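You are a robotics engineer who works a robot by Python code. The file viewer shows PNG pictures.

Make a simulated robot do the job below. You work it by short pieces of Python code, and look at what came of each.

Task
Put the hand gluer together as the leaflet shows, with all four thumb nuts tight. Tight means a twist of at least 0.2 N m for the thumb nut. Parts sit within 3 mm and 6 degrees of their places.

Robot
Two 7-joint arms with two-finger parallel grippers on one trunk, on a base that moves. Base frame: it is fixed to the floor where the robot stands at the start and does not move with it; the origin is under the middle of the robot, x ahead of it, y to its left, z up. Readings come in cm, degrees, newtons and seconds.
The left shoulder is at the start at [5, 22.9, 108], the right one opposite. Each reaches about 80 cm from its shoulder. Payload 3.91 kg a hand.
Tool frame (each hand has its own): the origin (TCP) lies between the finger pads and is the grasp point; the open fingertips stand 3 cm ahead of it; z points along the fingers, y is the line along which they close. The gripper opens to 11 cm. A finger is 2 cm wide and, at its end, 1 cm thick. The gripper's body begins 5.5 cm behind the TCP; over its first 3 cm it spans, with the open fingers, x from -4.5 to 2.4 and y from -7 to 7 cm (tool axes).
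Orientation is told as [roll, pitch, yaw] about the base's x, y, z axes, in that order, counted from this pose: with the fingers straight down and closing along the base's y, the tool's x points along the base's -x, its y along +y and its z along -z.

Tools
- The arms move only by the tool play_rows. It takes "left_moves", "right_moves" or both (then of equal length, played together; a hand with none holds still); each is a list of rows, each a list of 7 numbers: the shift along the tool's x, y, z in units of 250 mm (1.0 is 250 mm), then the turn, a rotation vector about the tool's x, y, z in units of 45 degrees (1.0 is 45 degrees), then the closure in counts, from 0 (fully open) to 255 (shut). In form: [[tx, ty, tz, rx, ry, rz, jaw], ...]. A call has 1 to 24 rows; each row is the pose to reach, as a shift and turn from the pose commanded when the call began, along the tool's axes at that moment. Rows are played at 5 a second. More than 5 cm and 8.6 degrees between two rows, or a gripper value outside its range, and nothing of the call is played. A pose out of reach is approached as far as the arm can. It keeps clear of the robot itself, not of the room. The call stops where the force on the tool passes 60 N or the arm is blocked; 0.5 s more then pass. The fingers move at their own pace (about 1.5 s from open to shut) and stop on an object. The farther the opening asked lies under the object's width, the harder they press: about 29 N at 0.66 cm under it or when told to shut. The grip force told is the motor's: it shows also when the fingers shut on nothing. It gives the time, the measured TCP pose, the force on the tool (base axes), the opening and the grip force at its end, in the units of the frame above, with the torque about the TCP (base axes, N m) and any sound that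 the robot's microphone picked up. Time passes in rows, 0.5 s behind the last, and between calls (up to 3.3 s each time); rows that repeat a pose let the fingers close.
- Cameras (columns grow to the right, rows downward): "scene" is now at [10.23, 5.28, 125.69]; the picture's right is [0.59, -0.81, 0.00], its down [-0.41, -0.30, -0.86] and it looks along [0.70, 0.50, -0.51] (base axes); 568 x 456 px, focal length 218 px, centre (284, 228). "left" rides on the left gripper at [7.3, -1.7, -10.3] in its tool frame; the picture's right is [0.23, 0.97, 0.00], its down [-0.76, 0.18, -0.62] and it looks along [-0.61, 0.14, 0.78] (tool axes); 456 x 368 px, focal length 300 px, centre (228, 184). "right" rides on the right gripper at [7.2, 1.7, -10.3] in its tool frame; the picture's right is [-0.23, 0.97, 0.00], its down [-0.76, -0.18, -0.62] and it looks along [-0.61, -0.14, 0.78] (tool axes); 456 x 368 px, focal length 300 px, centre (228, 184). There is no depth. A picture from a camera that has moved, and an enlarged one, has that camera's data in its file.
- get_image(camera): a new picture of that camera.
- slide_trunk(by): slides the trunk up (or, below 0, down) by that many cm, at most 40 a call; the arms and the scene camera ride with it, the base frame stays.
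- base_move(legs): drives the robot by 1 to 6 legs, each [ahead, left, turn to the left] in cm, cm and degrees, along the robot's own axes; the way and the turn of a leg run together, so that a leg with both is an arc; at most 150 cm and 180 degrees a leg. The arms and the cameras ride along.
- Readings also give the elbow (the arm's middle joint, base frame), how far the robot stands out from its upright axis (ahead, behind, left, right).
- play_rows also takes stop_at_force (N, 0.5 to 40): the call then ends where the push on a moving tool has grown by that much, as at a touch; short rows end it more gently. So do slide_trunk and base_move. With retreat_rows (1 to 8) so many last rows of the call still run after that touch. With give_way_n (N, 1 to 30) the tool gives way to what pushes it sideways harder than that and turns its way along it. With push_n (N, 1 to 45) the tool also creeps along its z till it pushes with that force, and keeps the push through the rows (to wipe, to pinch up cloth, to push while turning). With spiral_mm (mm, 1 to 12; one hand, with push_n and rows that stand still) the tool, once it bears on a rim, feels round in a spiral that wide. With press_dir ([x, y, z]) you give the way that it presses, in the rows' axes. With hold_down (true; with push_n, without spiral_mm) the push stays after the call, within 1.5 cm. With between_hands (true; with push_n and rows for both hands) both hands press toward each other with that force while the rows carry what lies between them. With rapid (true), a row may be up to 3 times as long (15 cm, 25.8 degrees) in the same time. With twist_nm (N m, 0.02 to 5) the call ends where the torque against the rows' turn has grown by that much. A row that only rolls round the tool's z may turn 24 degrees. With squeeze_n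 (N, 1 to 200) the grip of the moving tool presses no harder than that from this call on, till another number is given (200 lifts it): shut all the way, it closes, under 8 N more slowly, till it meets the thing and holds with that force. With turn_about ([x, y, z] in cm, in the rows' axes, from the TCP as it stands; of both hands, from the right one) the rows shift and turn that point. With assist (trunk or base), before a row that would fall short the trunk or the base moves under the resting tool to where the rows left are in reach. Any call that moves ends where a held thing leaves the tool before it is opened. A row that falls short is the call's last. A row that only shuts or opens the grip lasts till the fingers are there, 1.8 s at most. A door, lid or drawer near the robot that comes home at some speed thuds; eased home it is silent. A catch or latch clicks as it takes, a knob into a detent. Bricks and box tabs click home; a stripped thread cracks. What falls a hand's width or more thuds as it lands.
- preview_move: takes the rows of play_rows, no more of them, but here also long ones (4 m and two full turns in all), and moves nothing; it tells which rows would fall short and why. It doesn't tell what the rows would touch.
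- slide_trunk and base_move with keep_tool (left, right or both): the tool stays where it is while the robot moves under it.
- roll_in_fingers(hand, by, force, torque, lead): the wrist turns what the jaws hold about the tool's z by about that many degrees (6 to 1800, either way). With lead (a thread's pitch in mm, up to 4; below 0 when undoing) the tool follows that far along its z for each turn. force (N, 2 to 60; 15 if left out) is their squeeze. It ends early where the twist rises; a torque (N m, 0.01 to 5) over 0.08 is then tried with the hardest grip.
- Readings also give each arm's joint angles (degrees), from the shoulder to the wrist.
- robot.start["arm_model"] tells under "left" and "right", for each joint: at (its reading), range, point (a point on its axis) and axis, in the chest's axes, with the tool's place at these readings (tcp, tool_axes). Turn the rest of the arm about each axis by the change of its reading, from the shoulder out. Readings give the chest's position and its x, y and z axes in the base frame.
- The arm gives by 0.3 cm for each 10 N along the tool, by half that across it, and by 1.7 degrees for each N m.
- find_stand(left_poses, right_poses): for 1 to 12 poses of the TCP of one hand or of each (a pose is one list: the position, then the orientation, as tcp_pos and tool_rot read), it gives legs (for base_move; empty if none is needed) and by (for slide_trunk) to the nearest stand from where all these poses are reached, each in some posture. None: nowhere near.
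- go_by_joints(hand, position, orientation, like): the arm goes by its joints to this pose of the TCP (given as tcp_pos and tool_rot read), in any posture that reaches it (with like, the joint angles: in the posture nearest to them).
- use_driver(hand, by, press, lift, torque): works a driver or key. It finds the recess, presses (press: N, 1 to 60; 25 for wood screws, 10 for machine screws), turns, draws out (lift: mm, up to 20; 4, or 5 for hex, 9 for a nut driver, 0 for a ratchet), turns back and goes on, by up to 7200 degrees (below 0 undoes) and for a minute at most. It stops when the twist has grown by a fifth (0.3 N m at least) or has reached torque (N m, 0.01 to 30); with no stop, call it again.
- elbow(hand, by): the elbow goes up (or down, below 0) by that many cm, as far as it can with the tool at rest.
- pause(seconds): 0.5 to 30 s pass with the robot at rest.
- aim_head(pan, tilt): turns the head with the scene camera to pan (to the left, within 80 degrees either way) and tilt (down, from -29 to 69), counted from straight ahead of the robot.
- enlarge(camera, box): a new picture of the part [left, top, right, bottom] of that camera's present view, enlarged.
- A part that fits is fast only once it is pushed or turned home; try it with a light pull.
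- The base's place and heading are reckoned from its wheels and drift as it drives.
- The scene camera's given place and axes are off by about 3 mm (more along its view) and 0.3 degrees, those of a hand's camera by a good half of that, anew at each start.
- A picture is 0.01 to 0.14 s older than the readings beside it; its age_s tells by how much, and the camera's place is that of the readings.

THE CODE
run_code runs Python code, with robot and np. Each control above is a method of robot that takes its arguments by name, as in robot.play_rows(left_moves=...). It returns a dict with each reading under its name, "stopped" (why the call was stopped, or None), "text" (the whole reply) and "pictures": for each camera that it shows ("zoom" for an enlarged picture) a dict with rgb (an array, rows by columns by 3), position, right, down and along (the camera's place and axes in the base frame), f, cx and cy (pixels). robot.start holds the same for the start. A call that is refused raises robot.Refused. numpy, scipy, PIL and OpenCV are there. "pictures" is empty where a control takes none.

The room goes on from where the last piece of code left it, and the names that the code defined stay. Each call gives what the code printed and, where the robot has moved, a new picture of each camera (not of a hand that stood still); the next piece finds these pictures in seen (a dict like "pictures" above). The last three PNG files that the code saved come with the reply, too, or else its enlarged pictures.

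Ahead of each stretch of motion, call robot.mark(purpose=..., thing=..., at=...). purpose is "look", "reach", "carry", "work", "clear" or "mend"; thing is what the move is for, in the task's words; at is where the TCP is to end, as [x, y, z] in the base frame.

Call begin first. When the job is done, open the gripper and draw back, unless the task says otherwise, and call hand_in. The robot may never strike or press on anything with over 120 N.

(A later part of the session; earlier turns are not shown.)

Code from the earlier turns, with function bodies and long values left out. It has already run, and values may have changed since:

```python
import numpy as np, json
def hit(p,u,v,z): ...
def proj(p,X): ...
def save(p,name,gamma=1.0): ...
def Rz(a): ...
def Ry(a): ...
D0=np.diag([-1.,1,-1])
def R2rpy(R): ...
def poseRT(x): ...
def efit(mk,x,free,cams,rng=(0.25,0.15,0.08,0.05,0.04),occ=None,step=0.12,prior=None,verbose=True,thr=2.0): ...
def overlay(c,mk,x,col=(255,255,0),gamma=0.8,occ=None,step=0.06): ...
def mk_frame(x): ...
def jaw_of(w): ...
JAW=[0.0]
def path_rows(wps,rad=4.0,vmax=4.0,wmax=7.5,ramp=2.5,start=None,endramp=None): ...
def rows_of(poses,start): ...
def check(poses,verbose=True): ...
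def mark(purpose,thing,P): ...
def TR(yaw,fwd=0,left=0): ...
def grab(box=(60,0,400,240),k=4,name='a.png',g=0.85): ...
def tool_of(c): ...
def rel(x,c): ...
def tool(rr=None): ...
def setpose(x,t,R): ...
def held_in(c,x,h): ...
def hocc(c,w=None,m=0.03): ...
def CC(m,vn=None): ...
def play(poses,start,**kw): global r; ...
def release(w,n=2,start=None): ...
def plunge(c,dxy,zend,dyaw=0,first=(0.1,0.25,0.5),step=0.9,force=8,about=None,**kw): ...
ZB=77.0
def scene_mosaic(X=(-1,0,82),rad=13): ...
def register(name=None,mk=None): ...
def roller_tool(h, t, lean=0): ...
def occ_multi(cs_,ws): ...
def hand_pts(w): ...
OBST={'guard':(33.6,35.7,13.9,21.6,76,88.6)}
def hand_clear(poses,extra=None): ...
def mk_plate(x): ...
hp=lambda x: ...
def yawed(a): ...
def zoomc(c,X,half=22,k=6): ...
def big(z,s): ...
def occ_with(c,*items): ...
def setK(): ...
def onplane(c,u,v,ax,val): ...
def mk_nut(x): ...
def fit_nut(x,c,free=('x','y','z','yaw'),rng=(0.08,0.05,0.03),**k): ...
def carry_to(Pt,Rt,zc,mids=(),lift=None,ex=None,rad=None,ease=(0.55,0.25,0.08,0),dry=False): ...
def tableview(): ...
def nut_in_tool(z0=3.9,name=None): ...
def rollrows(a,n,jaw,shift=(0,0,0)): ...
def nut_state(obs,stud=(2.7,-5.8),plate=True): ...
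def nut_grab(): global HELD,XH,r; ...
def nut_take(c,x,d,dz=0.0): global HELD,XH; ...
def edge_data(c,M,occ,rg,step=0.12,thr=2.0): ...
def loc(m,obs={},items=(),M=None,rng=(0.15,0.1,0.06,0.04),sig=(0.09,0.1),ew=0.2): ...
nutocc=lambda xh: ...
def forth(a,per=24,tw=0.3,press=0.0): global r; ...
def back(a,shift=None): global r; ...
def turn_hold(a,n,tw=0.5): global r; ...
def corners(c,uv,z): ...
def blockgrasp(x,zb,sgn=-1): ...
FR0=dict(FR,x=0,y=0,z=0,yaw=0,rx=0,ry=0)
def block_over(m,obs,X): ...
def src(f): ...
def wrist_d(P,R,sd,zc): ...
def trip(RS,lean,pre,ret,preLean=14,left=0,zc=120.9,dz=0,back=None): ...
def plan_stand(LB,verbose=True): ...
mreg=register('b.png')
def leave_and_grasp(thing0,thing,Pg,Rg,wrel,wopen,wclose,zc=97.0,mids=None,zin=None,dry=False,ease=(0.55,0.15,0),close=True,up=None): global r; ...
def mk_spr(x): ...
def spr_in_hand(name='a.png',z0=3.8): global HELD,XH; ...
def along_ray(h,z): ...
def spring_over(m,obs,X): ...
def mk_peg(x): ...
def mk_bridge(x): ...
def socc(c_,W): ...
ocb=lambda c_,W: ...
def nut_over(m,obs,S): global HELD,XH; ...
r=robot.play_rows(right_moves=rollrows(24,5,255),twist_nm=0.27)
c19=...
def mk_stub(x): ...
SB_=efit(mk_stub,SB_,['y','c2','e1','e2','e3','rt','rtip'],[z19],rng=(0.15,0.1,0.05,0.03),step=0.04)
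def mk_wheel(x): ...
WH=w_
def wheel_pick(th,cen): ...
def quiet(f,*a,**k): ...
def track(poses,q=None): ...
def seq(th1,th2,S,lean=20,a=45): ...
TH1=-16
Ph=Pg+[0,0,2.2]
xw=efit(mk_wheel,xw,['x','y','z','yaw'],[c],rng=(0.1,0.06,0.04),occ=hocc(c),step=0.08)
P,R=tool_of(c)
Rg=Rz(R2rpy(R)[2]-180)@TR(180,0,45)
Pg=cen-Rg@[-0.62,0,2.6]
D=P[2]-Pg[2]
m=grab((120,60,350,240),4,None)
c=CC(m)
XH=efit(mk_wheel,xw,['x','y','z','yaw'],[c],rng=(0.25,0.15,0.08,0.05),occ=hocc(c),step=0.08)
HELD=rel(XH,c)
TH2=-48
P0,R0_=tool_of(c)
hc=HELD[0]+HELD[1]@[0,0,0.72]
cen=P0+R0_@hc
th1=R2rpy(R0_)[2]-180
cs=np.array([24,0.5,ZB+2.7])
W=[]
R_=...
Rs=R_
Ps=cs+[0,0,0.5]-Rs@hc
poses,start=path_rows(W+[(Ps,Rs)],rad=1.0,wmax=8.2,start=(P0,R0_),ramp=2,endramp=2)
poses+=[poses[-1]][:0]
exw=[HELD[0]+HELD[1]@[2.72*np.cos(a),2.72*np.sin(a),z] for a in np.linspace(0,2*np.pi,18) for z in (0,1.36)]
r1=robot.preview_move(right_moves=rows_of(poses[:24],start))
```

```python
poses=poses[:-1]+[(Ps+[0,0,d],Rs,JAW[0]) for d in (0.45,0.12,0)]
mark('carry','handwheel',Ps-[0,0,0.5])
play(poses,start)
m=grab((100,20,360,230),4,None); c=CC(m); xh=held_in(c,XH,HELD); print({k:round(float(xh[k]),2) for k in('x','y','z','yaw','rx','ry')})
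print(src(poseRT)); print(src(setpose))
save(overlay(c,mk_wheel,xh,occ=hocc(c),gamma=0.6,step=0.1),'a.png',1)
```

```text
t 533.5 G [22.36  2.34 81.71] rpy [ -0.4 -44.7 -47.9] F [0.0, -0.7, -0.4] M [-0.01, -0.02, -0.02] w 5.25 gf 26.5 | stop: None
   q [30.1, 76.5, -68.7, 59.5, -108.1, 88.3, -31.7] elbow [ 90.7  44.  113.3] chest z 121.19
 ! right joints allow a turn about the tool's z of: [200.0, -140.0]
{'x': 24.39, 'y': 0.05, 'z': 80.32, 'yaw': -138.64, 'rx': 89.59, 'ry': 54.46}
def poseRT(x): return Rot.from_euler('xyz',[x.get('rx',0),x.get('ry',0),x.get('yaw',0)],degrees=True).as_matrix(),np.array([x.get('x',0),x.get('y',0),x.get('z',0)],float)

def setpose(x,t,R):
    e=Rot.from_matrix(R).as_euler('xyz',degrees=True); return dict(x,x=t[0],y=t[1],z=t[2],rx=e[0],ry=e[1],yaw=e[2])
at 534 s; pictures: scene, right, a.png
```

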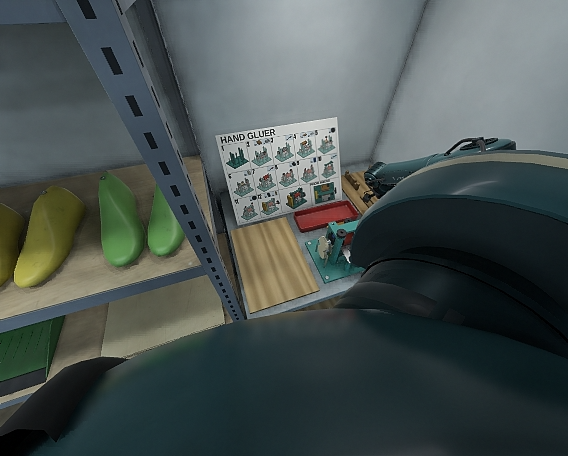

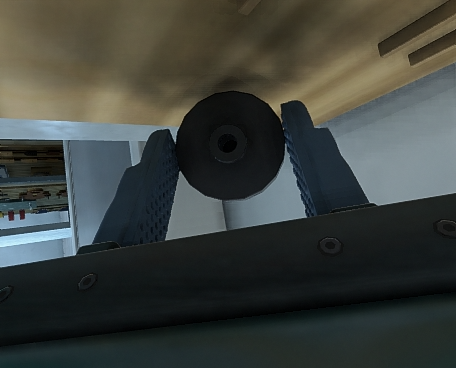

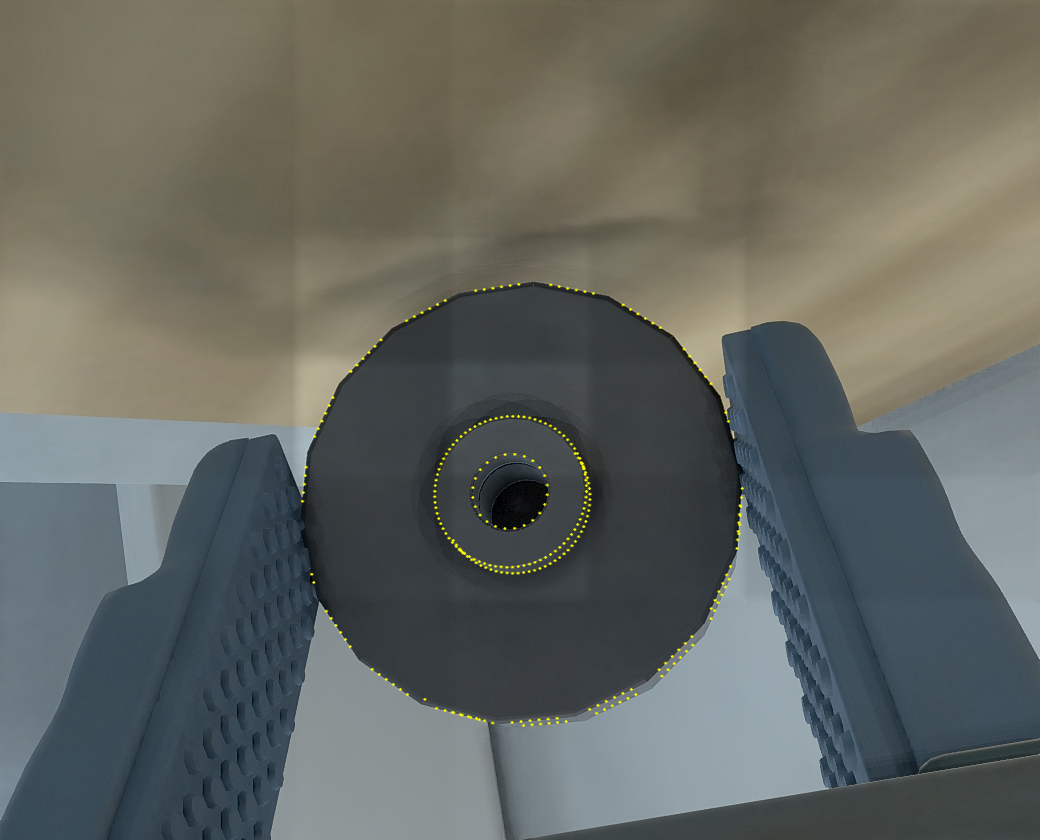

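```python
P,R=tool_of(c)
plunge(c,(0,0),P[2]-0.95,first=(0.15,0.35),step=0.15,force=3)
if r['stopped']:
    pre,start=release(7.2,1); play(pre,start)
m=grab((60,20,400,230),4,None); c=CC(m); xh=held_in(c,XH,HELD)
xs=efit(mk_wheel,xh,['x','y','z','ry'],[c],rng=(0.6,0.4,0.2,0.1,0.05),occ=hocc(c),step=0.08,prior={'ry':30})
xs=efit(mk_wheel,xs,['x','y','z','ry','rx','yaw'],[c],rng=(0.1,0.05,0.03),occ=hocc(c),step=0.08); print(rel(xs,c)[0])
save(overlay(c,mk_wheel,xs,occ=hocc(c),gamma=0.6,step=0.1),'a.png',1)
```

```text
plan: rows 7 clear 2.8 margin 27 reach 55.4 q [  30.   75.  -69.   57. -108.   87.  -32.] elbow [ 90.  44. 113.]
t 535.5 G [22.38  2.22 80.99] rpy [ -0.2 -44.6 -48. ] F [1.0, 0.2, 0.3] M [-0.01, -0.01, 0.02] w 5.25 gf 26.7 | stop: stopped in row 7 (right hand): the force on the tool changed by as much as was asked; the commanded pose now lies on the row's line, as far along as the tool got
   q [29.7, 75.7, -68.9, 58.4, -108.2, 87.6, -31.7] elbow [ 90.4  44.1 113.1] chest z 121.19
 ! right joints allow a turn about the tool's z of: [200.0, -140.0]
 ! stopped in row 7 (right hand): the force on the tool changed by as much as was asked; the commanded pose now lies on the row's line, as far along as the tool got
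t 536.2 G [22.38  2.21 80.99] rpy [ -0.2 -44.6 -48. ] F [-0.5, -0.3, 0.3] M [-0.02, 0.01, 0.01] w 7.16 gf 0.1 | stop: None
   q [29.7, 75.7, -68.9, 58.4, -108.2, 87.6, -31.7] elbow [ 90.4  44.1 113.1] chest z 121.19
 ! right joints allow a turn about the tool's z of: [200.0, -140.0]
{'x': 23.954, 'y': 0.401, 'z': 79.544, 'ry': 69.956} n 47 med 0.83
{'x': 23.992, 'y': 0.309, 'z': 79.484, 'ry': 71.596, 'rx': 83.451, 'yaw': -146.73} n 37 med 0.65
[-0.72072249 -0.0613879   2.81727799]
at 536 s; pictures: scene, right, a.png
```

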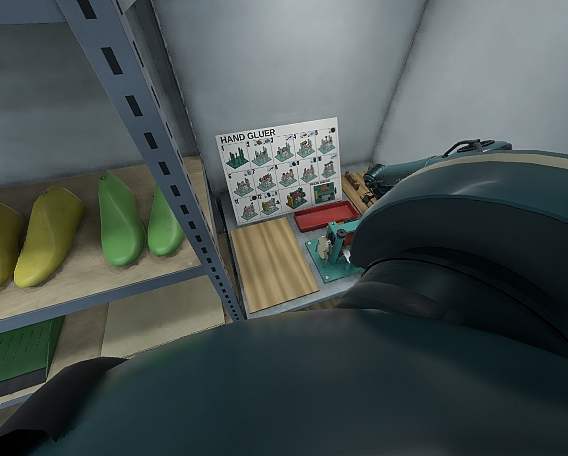

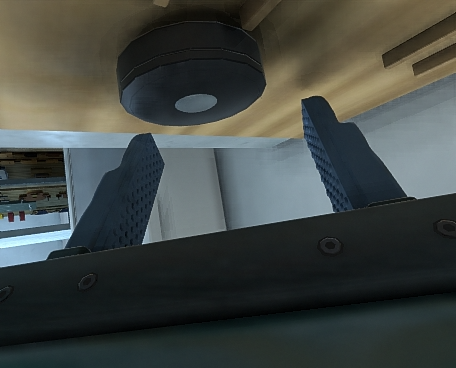

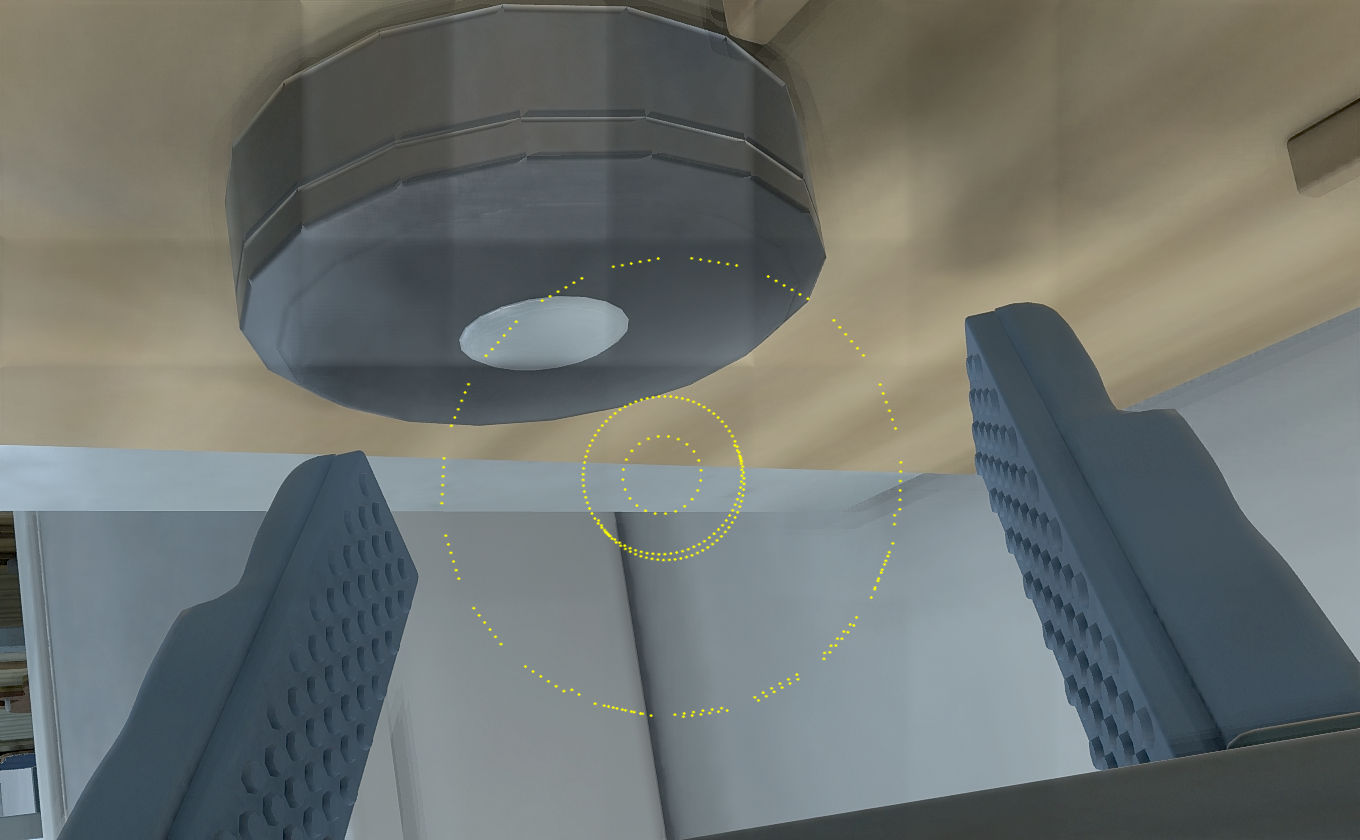

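```python
print(r['text'][-400:])
m=grab((90,0,300,150),5,None); c=CC(m)
def mk_wheel2(x):
    M=mk_wheel(x); n=18; a=(np.arange(n+1)+0.5)*2*np.pi/n; R=x['R0']
    for i in range(n):
        p=np.array([R*np.cos(a[i]),R*np.sin(a[i]),0]); q=np.array([R*np.cos(a[i+1]),R*np.sin(a[i+1]),0]); M['edges'].append([p+(q-p)*0.05,p+(q-p)*0.95])
    M['rings']=[((0,0,-0.02),2,x.get('rc',0.8))]; return M
Q=hit(c,(544/4+60-90)*5,(333/4+20)*5,ZB+1.78); print(Q)
x0=dict(WH,R0=2.68,rc=0.8,x=Q[0],y=Q[1],z=ZB+1.78,rx=180,ry=0)
res=[]
for y0 in (0,7,14):
    xw=efit(mk_wheel2,dict(x0,yaw=y0),['x','y','z','yaw'],[c],rng=(0.3,0.2,0.1,0.05),step=0.08)
    xw=efit(mk_wheel2,xw,['x','y','z','yaw','rx','ry','R0','rc'],[c],rng=(0.1,0.05,0.03),step=0.08,prior={'rx':5,'ry':5}); res.append(xw)
save(overlay(c,mk_wheel2,res[0],gamma=0.6,step=0.1),'a.png',1); save(m,'b.png',0.6)
```

```text
.9, 58.4, -108.2, 87.6, -31.7]
right_elbow: [96.31, 29.12, 113.14]
right joints allow a turn about the tool's z of: [200.0, -140.0]
trunk travel left (down, up): [-43.1, 7.2]
robot x, y, heading: [47.33, 8.44, 102.3]
stands out: [36.2, 29.5, 57.9, 73.2]
chest position: [47.04, 7.98, 121.19]
chest axes: [[-0.2096, 0.9778, 0.0], [-0.9778, -0.2096, 0.0], [0.0, 0.0, 1.0]]
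head pan, tilt: [-41.9, 49.9]
[20.69628467  3.32839095 78.78      ]
{'x': 20.784, 'y': 3.182, 'z': 78.706, 'yaw': 8.011} n 251 med 0.66
{'x': 20.802, 'y': 3.154, 'z': 78.697, 'yaw': 8.39, 'rx': 179.43, 'ry': -0.261, 'R0': 2.578, 'rc': 0.789} n 250 med 0.41
{'x': 20.79, 'y': 3.174, 'z': 78.702, 'yaw': 8.044} n 249 med 0.61
{'x': 20.803, 'y': 3.154, 'z': 78.697, 'yaw': 8.361, 'rx': 179.426, 'ry': -0.266, 'R0': 2.578, 'rc': 0.789} n 250 med 0.42
{'x': 20.788, 'y': 3.175, 'z': 78.703, 'yaw': 8.113} n 250 med 0.62
{'x': 20.803, 'y': 3.154, 'z': 78.697, 'yaw': 8.369, 'rx': 179.426, 'ry': -0.266, 'R0': 2.578, 'rc': 0.789} n 250 med 0.42
at 536 s; pictures: a.png, b.png
```

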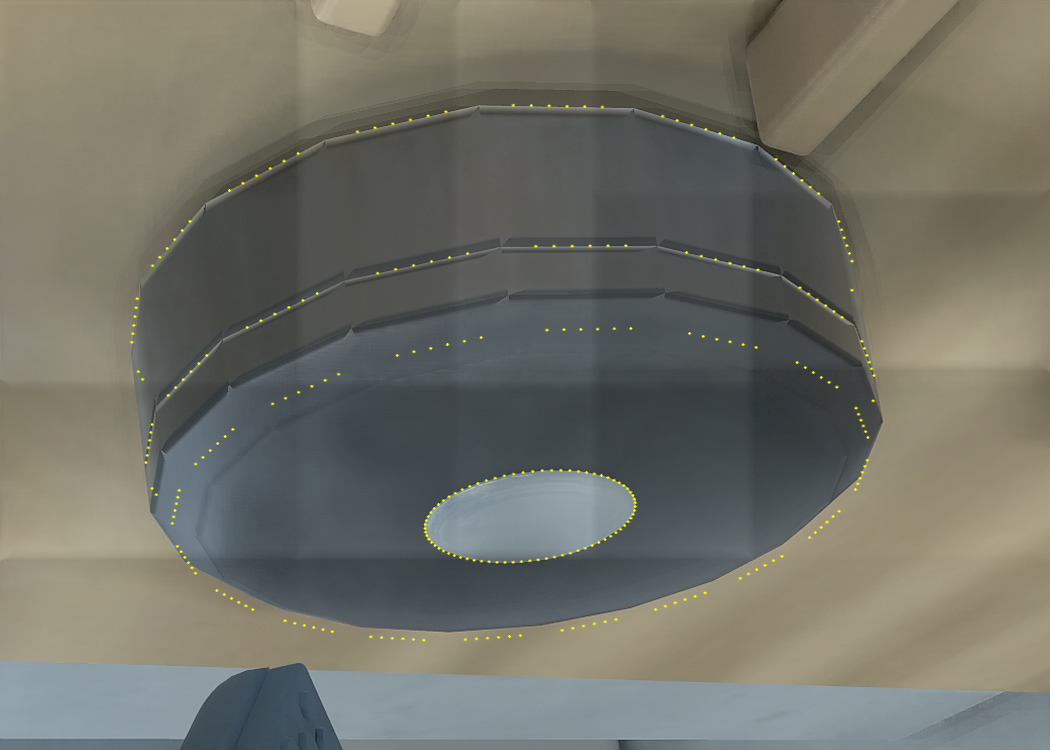

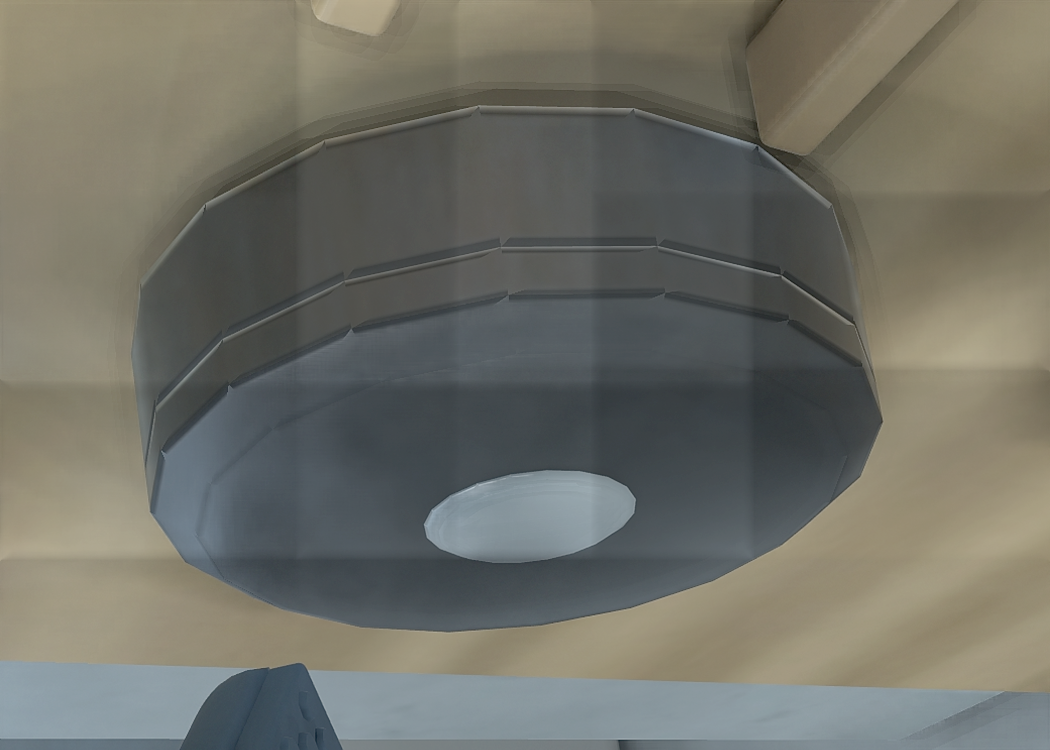

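```python
def mk_wheel2(x):
    M=mk_wheel(x); n=18; a=(np.arange(n+1)+0.5)*2*np.pi/n; R=x['R']
    for i in range(n):
        p=np.array([R*np.cos(a[i]),R*np.sin(a[i]),x['z0']]); q=np.array([R*np.cos(a[i+1]),R*np.sin(a[i+1]),x['z0']]); M['edges'].append([p+(q-p)*0.05,p+(q-p)*0.95])
    M['rings']=[((0,0,x['zr']),2,x['rc'])]; M['occc']=[((0,0,0),2,R*0.98,x['z0'],x['h'])]; return M
xw=efit(mk_wheel2,dict(res[0],z0=0.14,zr=0.0,rx=180,ry=0),['x','y','z','yaw','z0','zr','h0','rc'],[c],rng=(0.1,0.05,0.03),step=0.08); cW=c
save(overlay(c,mk_wheel2,xw,gamma=0.6,step=0.1),'a.png',1)
# tray's front right rim corner, from two stored views
cT=CC(mreg) ; print(proj(cT,[12,10,79]))
a_=hit(c19,168,208,79); print([hit(c19,168,208,z).round(1) for z in (78,79,80)], [hit(cT,495,100,z).round(1) for z in (78,79,80)])
OBST['tray']=(-12,13.5,9,21,70,79.3)
def seq2(a,th):
    cen=np.array([xw['x'],xw['y'],78.02]); hc=np.array([0.42,0,2.42]); Rg=Rz(th)@TR(0,0,a); Pg=cen-Rg@hc; p=[(Pg,Rg,jaw_of(7))]; q,d=track(p); print(a,th,d,q.round(0)); hand_clear(p)
    p=[]
    for f in np.linspace(0,1,14):
        R_=Rz(th*(1-f))@TR(0,0,a-90*f); p.append((cen*(1-f)+f*np.array([13,0.1,81.4])+[0,0,4*np.sin(np.pi*f)]-R_@hc,R_,jaw_of(5.3)))
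    p.append((np.array([9.5,0.1,81.4])-R_@hc,R_,jaw_of(5.3))); q,d=track(p,q); print(d,q.round(0)); hand_clear(p)
seq2(45,-48); seq2(40,-48)
```

```text
{'x': 20.813, 'y': 3.137, 'z': 78.669, 'yaw': 8.316, 'z0': 0.124, 'zr': -0.037, 'h0': 0.462, 'rc': 0.794} n 362 med 0.50
[360.58310492  99.0135574 ]
[array([11.5, 11.8, 78. ]), array([11.6, 11.1, 79. ]), array([11.6, 10.5, 80. ])] [array([20.4,  8.1, 78. ]), array([19.5,  7.4, 79. ]), array([18.6,  6.7, 80. ])]
45 -48 {'clear': np.float64(1.7), 'margin': 25, 'reach': 56, 'j6': 90} [  33.   70.  -69.   55. -111.   90.  -31.]
hand clear {'wall': 12.9, 'leaflet': 7.1, 'guard': 11.6, 'frameL': 13.9, 'frameR': 4.8, 'studT': 13.0, 'gears': 17.7, 'redroller': 7.8, 'bridge': 5.1, 'nutL': 15.9, 'rack': 42.6, 'nutR': 7.2, 'door': 21.0, 'bench': 0.2, 'nutT': 11.7, 'tray': 1.1}
{'clear': np.float64(1.7), 'margin': 21, 'reach': 56, 'j6': 40} [  53.   92. -119.   64.   -3.   68. -147.]
hand clear {'wall': 5.5, 'leaflet': 7.1, 'guard': 10.9, 'frameL': 13.4, 'frameR': 2.3, 'studT': 5.9, 'gears': 16.9, 'redroller': 5.5, 'bridge': 2.7, 'nutL': 14.7, 'rack': 42.6, 'nutR': 3.9, 'door': 14.2, 'bench': 0.2, 'nutT': 5.0, 'tray': 1.1}
40 -48 {'clear': np.float64(2.6), 'margin': 29, 'reach': 55, 'j6': 86} [  31.   74.  -68.   59. -108.   86.  -30.]
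hand clear {'wall': 12.9, 'leaflet': 7.9, 'guard': 11.4, 'frameL': 14.5, 'frameR': 4.8, 'studT': 13.0, 'gears': 18.2, 'redroller': 7.9, 'bridge': 5.0, 'nutL': 16.0, 'rack': 43.4, 'nutR': 7.1, 'door': 21.0, 'bench': 0.2, 'nutT': 11.7, 'tray': 2.3}
{'clear': np.float64(2.6), 'margin': 17, 'reach': 58, 'j6': 39} [  52.   87. -123.   58.    6.   75. -152.]
hand clear {'wall': 4.6, 'leaflet': 7.9, 'guard': 9.9, 'frameL': 13.9, 'frameR': 2.3, 'studT': 5.9, 'gears': 16.9, 'redroller': 5.5, 'bridge': 3.4, 'nutL': 15.3, 'rack': 43.4, 'nutR': 4.3, 'door': 13.9, 'bench': 0.2, 'nutT': 5.0, 'tray': 2.3}
at 536 s; pictures: a.png
```

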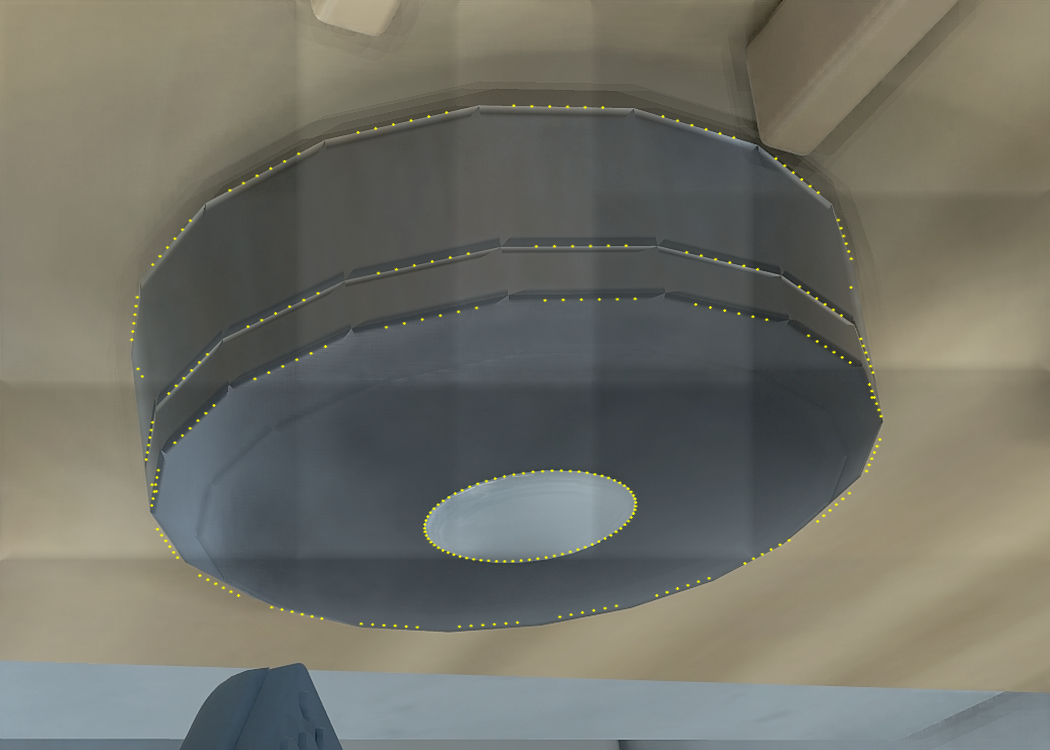

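```python
WH2=dict(xw); P,R=tool_of(cW); cen=np.array([xw['x'],xw['y'],xw['z']-0.74]); Rg=Rz(-48)@TR(0,0,40); Pg=cen-Rg@[0.38,0,2.49]
print(Pg-P,'lowest corner over board',(Pg+Rg@[1,0,3])[2]-(xw['z']-1.778))
lat=Rg[:,1]*((Pg-P)@Rg[:,1]); Rm=Rz(-48)@TR(0,0,42.5)
poses=[(P+lat*0.8+(Pg-P-lat)*0.12+[0,0,0.25],R,jaw_of(7.2)),(P+lat+(Pg-P-lat)*0.45+[0,0,0.65],Rm,jaw_of(7.2)),(P+lat+(Pg-P-lat)*0.82+[0,0,0.7],Rg,jaw_of(7.2)),(Pg+[0,0,0.4],Rg,jaw_of(7.2)),(Pg+[0,0,0.1],Rg,jaw_of(7.2)),(Pg,Rg,jaw_of(6.2)),(Pg,Rg,jaw_of(4.3))]
check(poses); hand_clear(poses)
mark('mend','handwheel',Pg); play(poses,(P,R))
m=grab((110,40,350,220),5,None); c=CC(m)
XH=efit(mk_wheel2,xw,['x','y','z','yaw'],[c],rng=(0.3,0.2,0.1,0.05),occ=hocc(c),step=0.08)
XH=efit(mk_wheel2,XH,['x','y','z','yaw','rx','ry'],[c],rng=(0.06,0.04,0.03),occ=hocc(c),step=0.08); HELD=rel(XH,c); print(HELD[0].round(3),HELD[1].round(3))
save(overlay(c,mk_wheel2,XH,occ=hocc(c),gamma=0.6,step=0.1),'a.png',1)
```

```text
[-2.44180932  1.89143575 -0.90444968] lowest corner over board 0.24878901600366987
plan: rows 7 clear 2.5 margin 27 reach 55.1 q [  31.   74.  -68.   59. -108.   86.  -30.] elbow [ 90.  45. 113.]
hand clear {'wall': 10.9, 'leaflet': 7.8, 'guard': 10.8, 'frameL': 14.5, 'frameR': 4.8, 'studT': 13.0, 'gears': 18.2, 'redroller': 7.9, 'bridge': 4.9, 'nutL': 16.0, 'rack': 43.3, 'nutR': 7.1, 'door': 18.5, 'bench': 0.1, 'nutT': 11.7, 'tray': 2.2}
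t 538.6 G [19.84  4.26 80.04] rpy [  0.3 -40.1 -48. ] F [-0.5, -0.6, 0.1] M [-0.04, 0.01, 0.01] w 5.24 gf 27.9 | stop: None
   q [31.0, 74.1, -67.5, 59.4, -108.1, 86.1, -30.1] elbow [ 89.7  44.7 112.3] chest z 121.19
 ! right joints allow a turn about the tool's z of: [200.0, -140.0]
{'x': 20.809, 'y': 3.205, 'z': 78.681, 'yaw': 8.918} n 361 med 0.76
{'x': 20.808, 'y': 3.21, 'z': 78.693, 'yaw': 8.789, 'rx': 179.534, 'ry': -0.296} n 349 med 0.57
[-0.222  0.007  1.955] [[-0.422 -0.645  0.637]
 [ 0.835 -0.551 -0.004]
 [ 0.353  0.53   0.771]]
at 539 s; pictures: scene, right, a.png
```

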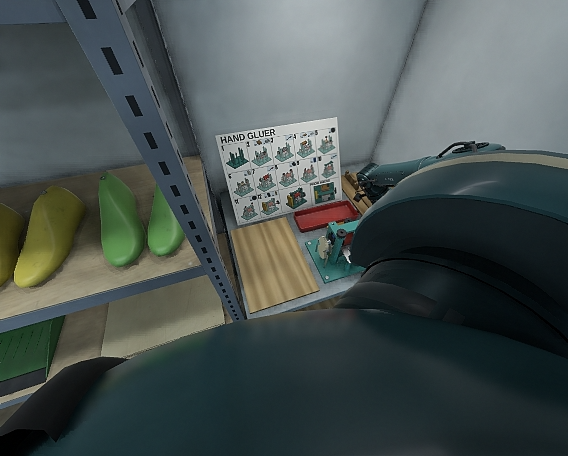

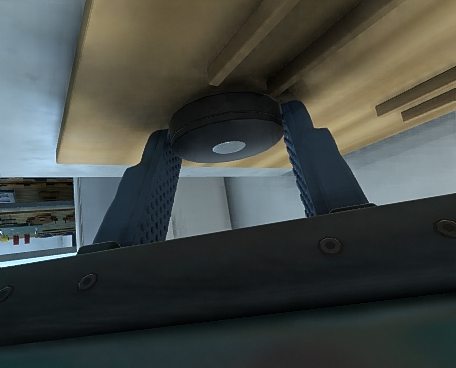

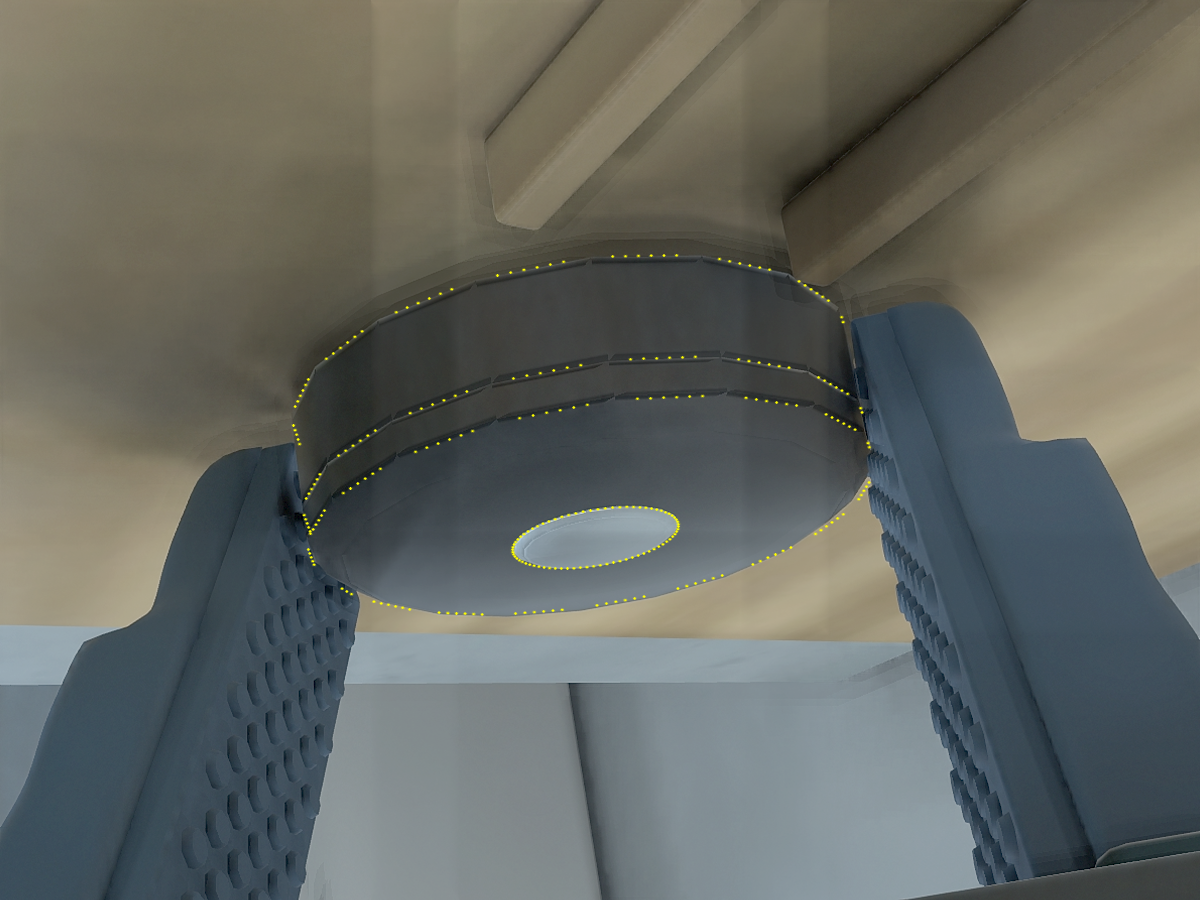

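```python
axh=np.array([0.641,0,0.7675]); axh/=np.linalg.norm(axh); hub=HELD[0]+HELD[1]@[0,0,1.778]; hc=HELD[0]+HELD[1]@[0,0,0.75]
lean=90-np.degrees(np.arctan2(axh[0],axh[2])); Rt=TR(0,0,-lean); print(lean,Rt@axh)
Pt=np.array([10.3,0.12,81.43])-Rt@hub
P0,R0_=tool_of(c); cen=P0+R0_@hc; ce=Pt+Rt@hc; W=[]
for f,p_ in ((0,cen+[0,0,2.2]),(0.5,np.array([17.5,1.4,82.3])),(1,ce+[2.2,0,0.1])):
    R_=Rz(-48*(1-f))@TR(0,0,40-(40+lean)*f); W.append((p_-R_@hc,R_))
poses,start=path_rows(W,rad=1.2,wmax=7.8,start=(P0,R0_),ramp=2,endramp=2.5); poses+=[(Pt+[d,0,0],Rt,JAW[0]) for d in (1.3,0.6,0.2,0)]
exw=[HELD[0]+HELD[1]@[2.72*np.cos(a),2.72*np.sin(a),z] for a in np.linspace(0,2*np.pi,18) for z in (0,1.36)]
q_,d_=track(poses); print(q_.round(0),d_); hand_clear(poses[1:],exw); print([round(float(min((p[0]+p[1]@e)[2] for e in exw)-77),1) for p in poses])
assert d_['clear']>1.5 and d_['margin']>5
mark('carry','handwheel',Pt-[1.85,0,0]); play(poses,start)
m=grab((0,0,456,250),3,'a.png',0.7)
```

```text
50.13207116976148 [-1.00000000e+00  0.00000000e+00 -7.02219592e-17]
[  41.   86. -115.   52.    7.   80. -153.] {'clear': np.float64(2.5), 'margin': 18, 'reach': 58, 'j6': 38}
hand clear {'wall': 4.1, 'leaflet': 8.4, 'guard': 9.9, 'frameL': 14.7, 'frameR': 4.1, 'studT': 7.8, 'gears': 18.6, 'redroller': 7.2, 'bridge': 3.6, 'nutL': 15.8, 'rack': 43.5, 'nutR': 4.9, 'door': 14.7, 'bench': 1.7, 'nutT': 6.8, 'tray': 5.2}
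[1.3, 2.4, 2.4, 2.4, 2.5, 2.6, 2.7, 2.6, 2.5, 2.3, 2.1, 2.0, 1.9, 1.8, 1.8, 1.8, 1.7, 1.7, 1.7, 1.7]
t 543.1 G [1.354e+01 1.000e-02 8.295e+01] rpy [-0.5 50.2 -0.6] F [-0.4, 0.1, 0.2] M [-0.04, -0.02, 0.01] w 5.22 gf 27.9 | stop: None
   q [39.8, 86.3, -113.0, 52.3, 6.9, 79.5, -152.2] elbow [ 93.   41.4 117.8] chest z 121.19
 ! right joints allow a turn about the tool's z of: [320.0, -20.0]
at 543 s; pictures: scene, right, a.png
```

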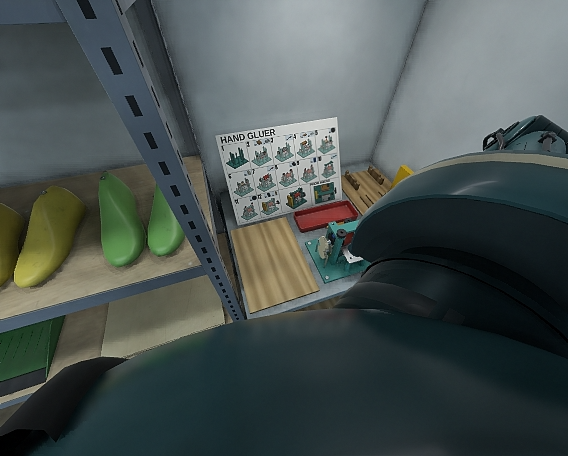

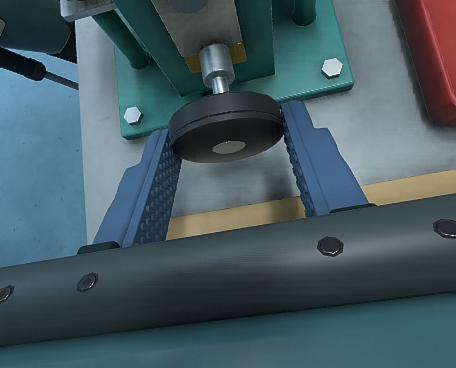

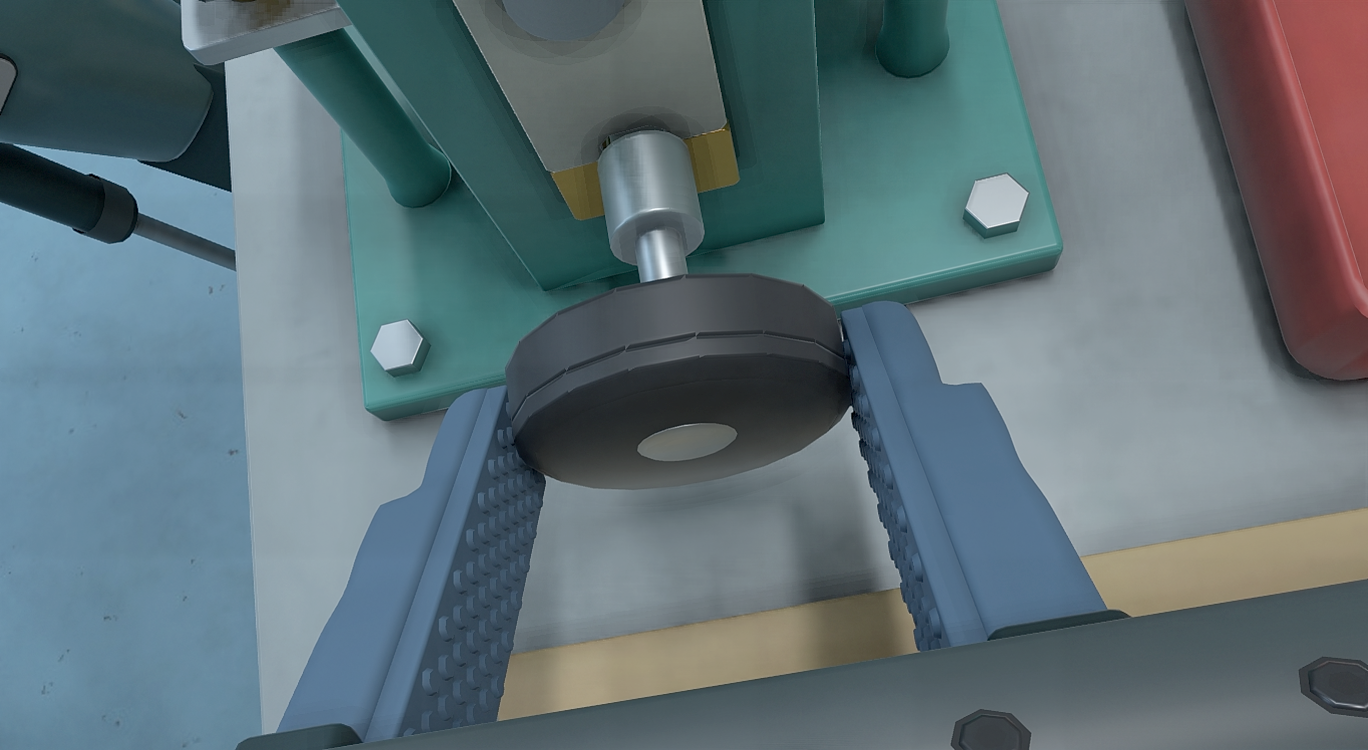

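```python
c0=CC(m); xh=held_in(c0,XH,HELD)
blk=(dict(occ=[(4.8,6.85,-1.62,1.62,79.8,87.7)],occc=[((0,0.1,81.4),0,0.85,6.8,8.5)]),{})
c=loc(m,{'boltFR':(398,345),'boltBR':(996,199)},items=[(mk_wheel2(xh),xh),blk],rng=(0.2,0.12,0.08,0.05,0.04))
xh=held_in(c,XH,HELD); cz=zoomc(c,[9.8,0.1,82.2],72,6)
# wheel: shift only, along the picture and in depth
x2=efit(mk_wheel2,xh,['x','y','z'],[cz],rng=(0.08,0.05,0.03),occ=hocc(c),step=0.08)
ow=occ_with(c,(mk_wheel2(x2),x2))
def mk_stub(x): return dict(cyl=[((0,0,0),0,x['rc'],x['c2'],x['e1']),((0,0,0),0,x['rt'],x['e1'],x['e2'],'as')])
SB2=efit(mk_stub,dict(SB_,rc=0.8,e2=9.4,z=81.42),['y','c2','e1','rt','rc'],[cz],rng=(0.12,0.08,0.05,0.03),step=0.04,occ=ow)
Rw,tw_=poseRT(x2); print('hub face',(tw_+Rw@[0,0,1.778]).round(3),'axis',Rw[:,2].round(3)); Rw,tw_=poseRT(xh); print('by grip ',(tw_+Rw@[0,0,1.778]).round(3)); print(tool_of(c)[0])
o=overlay(overlay(overlay(cz,mk_wheel2,x2,occ=hocc(c),gamma=0.7,step=0.1),mk_stub,SB2,col=(255,0,0),gamma=1,occ=ow),mk_frame,FR0,col=(0,255,0),gamma=1,occ=ow); save(o,'a.png',1)
```

```text
loc [ 0.02 -0.06  0.03  0.03 -0.03  0.14] edges 397 med 0.97 {'boltFR': [-0.8, -0.6], 'boltBR': [0.5, 0.6]}
{'x': 12.093, 'y': 0.042, 'z': 81.478} n 314 med 0.92
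{'y': 0.093, 'c2': 7.008, 'e1': 8.499, 'rt': 0.393, 'rc': 0.798} n 411 med 0.45
hub face [1.0315e+01 4.6000e-02 8.1470e+01] axis [-1.     0.003 -0.004]
by grip  [1.0334e+01 4.5000e-02 8.1506e+01]
[1.34720162e+01 3.37168602e-02 8.29356440e+01]
at 543 s; pictures: a.png
```

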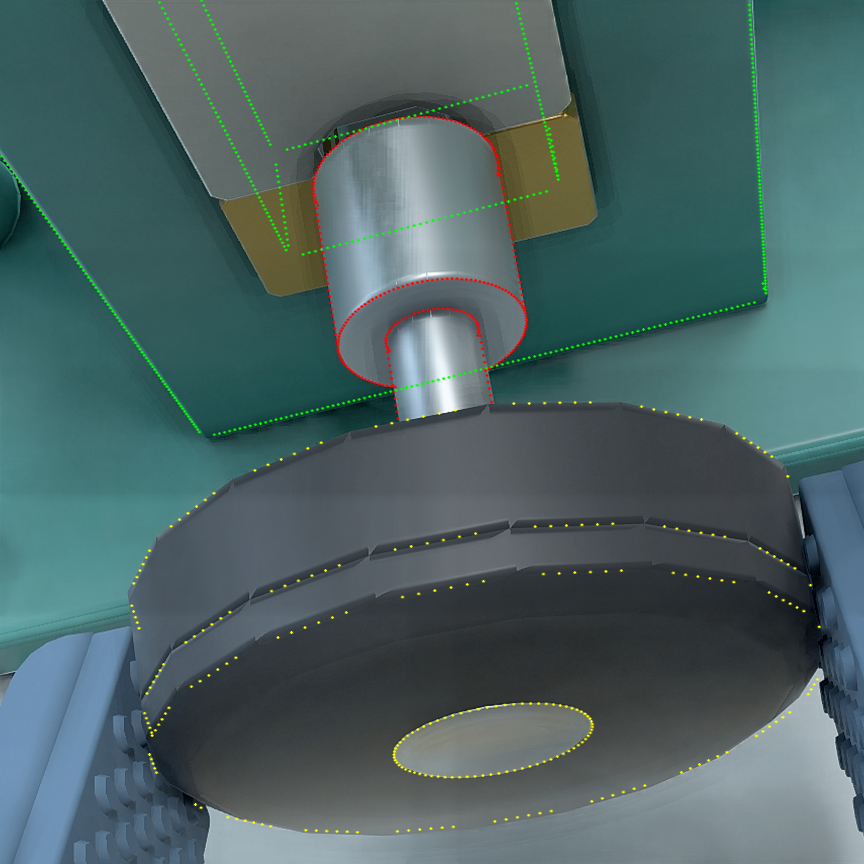

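```python
P,R=tool_of(c); P1=P+[0,0.05,-0.09]
xs_=[0.1,0.25,0.45,0.65,0.85,1.05,1.3,1.55,1.8,2.05]
poses=[(P1-[d,0,0],R,JAW[0]) for d in xs_]; check(poses)
play(poses,(P,R),stop_at_force=7)
m=grab((0,0,456,250),3,'a.png',0.7)
```

```text
plan: rows 10 clear 4.7 margin 20 reach 56.6 q [  42.   88. -112.   59.    4.   75. -150.] elbow [ 93.  41. 119.]
t 545.4 G [11.66  0.   82.74] rpy [-0.5 50.  -0.7] F [1.0, 0.1, -0.9] M [0.0, -0.03, 0.01] w 5.22 gf 28.2 | stop: None
   q [41.3, 88.5, -111.4, 58.8, 4.1, 74.7, -150.4] elbow [ 92.9  41.  118.7] chest z 121.19
 ! right joints allow a turn about the tool's z of: [320.0, -20.0]
at 545 s; pictures: scene, right, a.png
```

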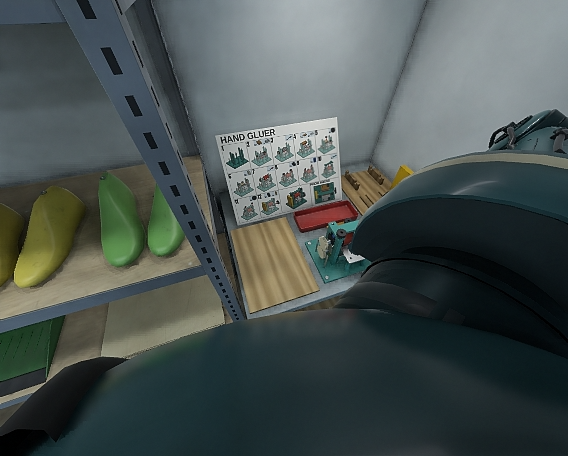

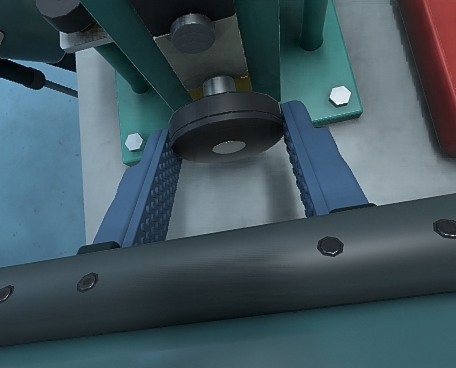

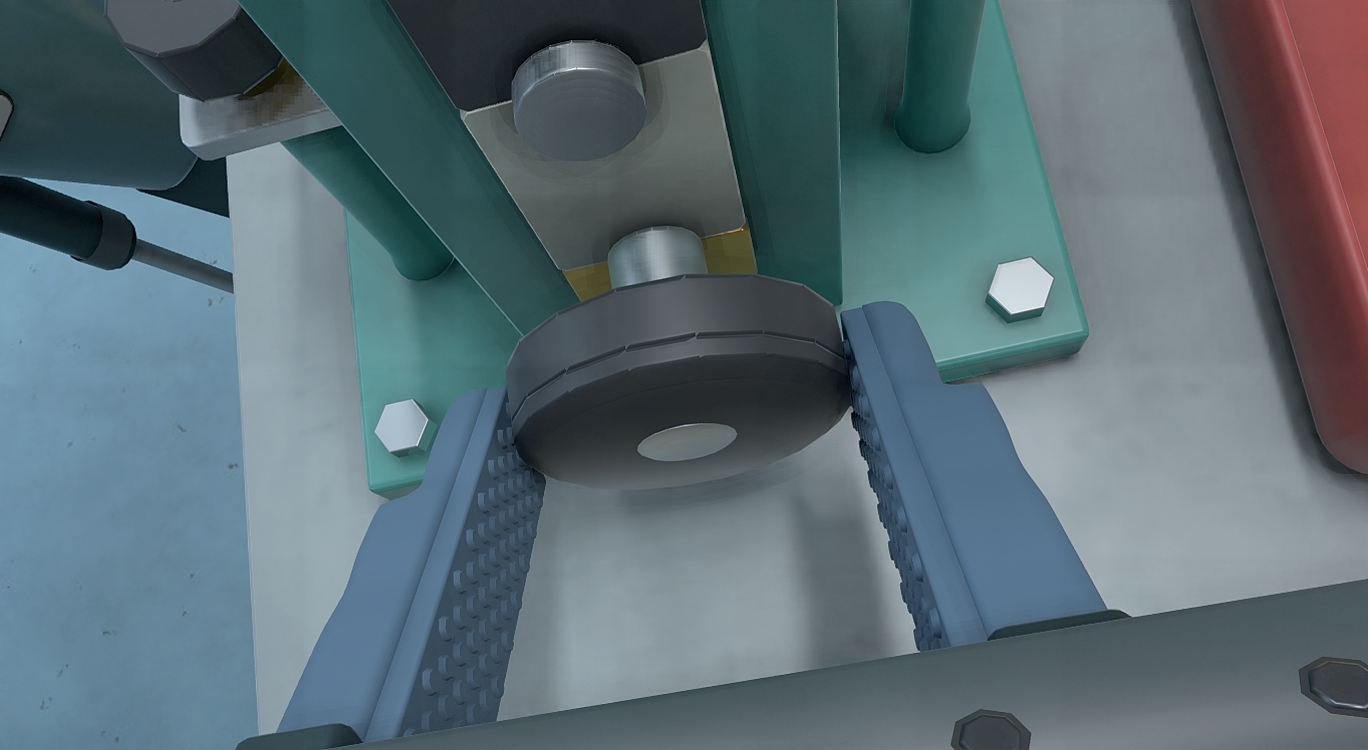

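```python
mark('work','handwheel',tool()[0]-[0.2,0,0])
P,R=tool()
poses=[(P-[d,0,0],R,JAW[0]) for d in (0.12,0.24,0.36,0.48,0.6,0.72)]
play(poses,(P,R),stop_at_force=14); print(r['text'][:300]); print([k for k in r if k not in ('text','pictures')])
m=grab((0,0,456,250),3,'a.png',0.7)
```

```text
t 546.8 G [1.148e+01 8.000e-02 8.285e+01] rpy [-0.1 49.7 -0.2] F [13.7, -1.7, -0.5] M [0.0, -0.08, 0.08] w 5.22 gf 27.9 | stop: None
   q [41.6, 89.1, -110.9, 60.0, 3.2, 73.7, -150.1] elbow [ 93.3  40.7 118.6] chest z 121.08
 ! right joints allow a turn about the tool's z of: [320.0, -20.0]
 ! heard: snap
time: 546.8
left_tcp_pos: [5.55, 31.17, 126.91]
left_tool_rot: [0.1, 0.0, 102.0]
left_force: [0.3, 0.4, 0.3]
left_moment: [0.02, 0.01, -0.02]
left_width: 11.0
left_grip_force: 0.0
left_joint angles: [-4.8, 113.8, 38.8, 109.8, 125.8, -109.8, 35.7]
left_elbow: [-4.18, 5.33, 134.8]
right_tcp_pos: [98.4
['stopped', 'time', 'left_tcp_pos', 'left_tool_rot', 'left_force', 'left_moment', 'left_width', 'left_grip_force', 'left_joint angles', 'left_elbow', 'right_tcp_pos', 'right_tool_rot', 'right_force', 'right_moment', 'right_width', 'right_grip_force', 'right_joint angles', 'right_elbow', "right joints allow a turn about the tool's z of", 'trunk travel left (down, up)', 'robot x, y, heading', 'stands out', 'chest position', 'chest axes', 'head pan, tilt', 'heard']
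at 547 s; pictures: scene, a.png
```

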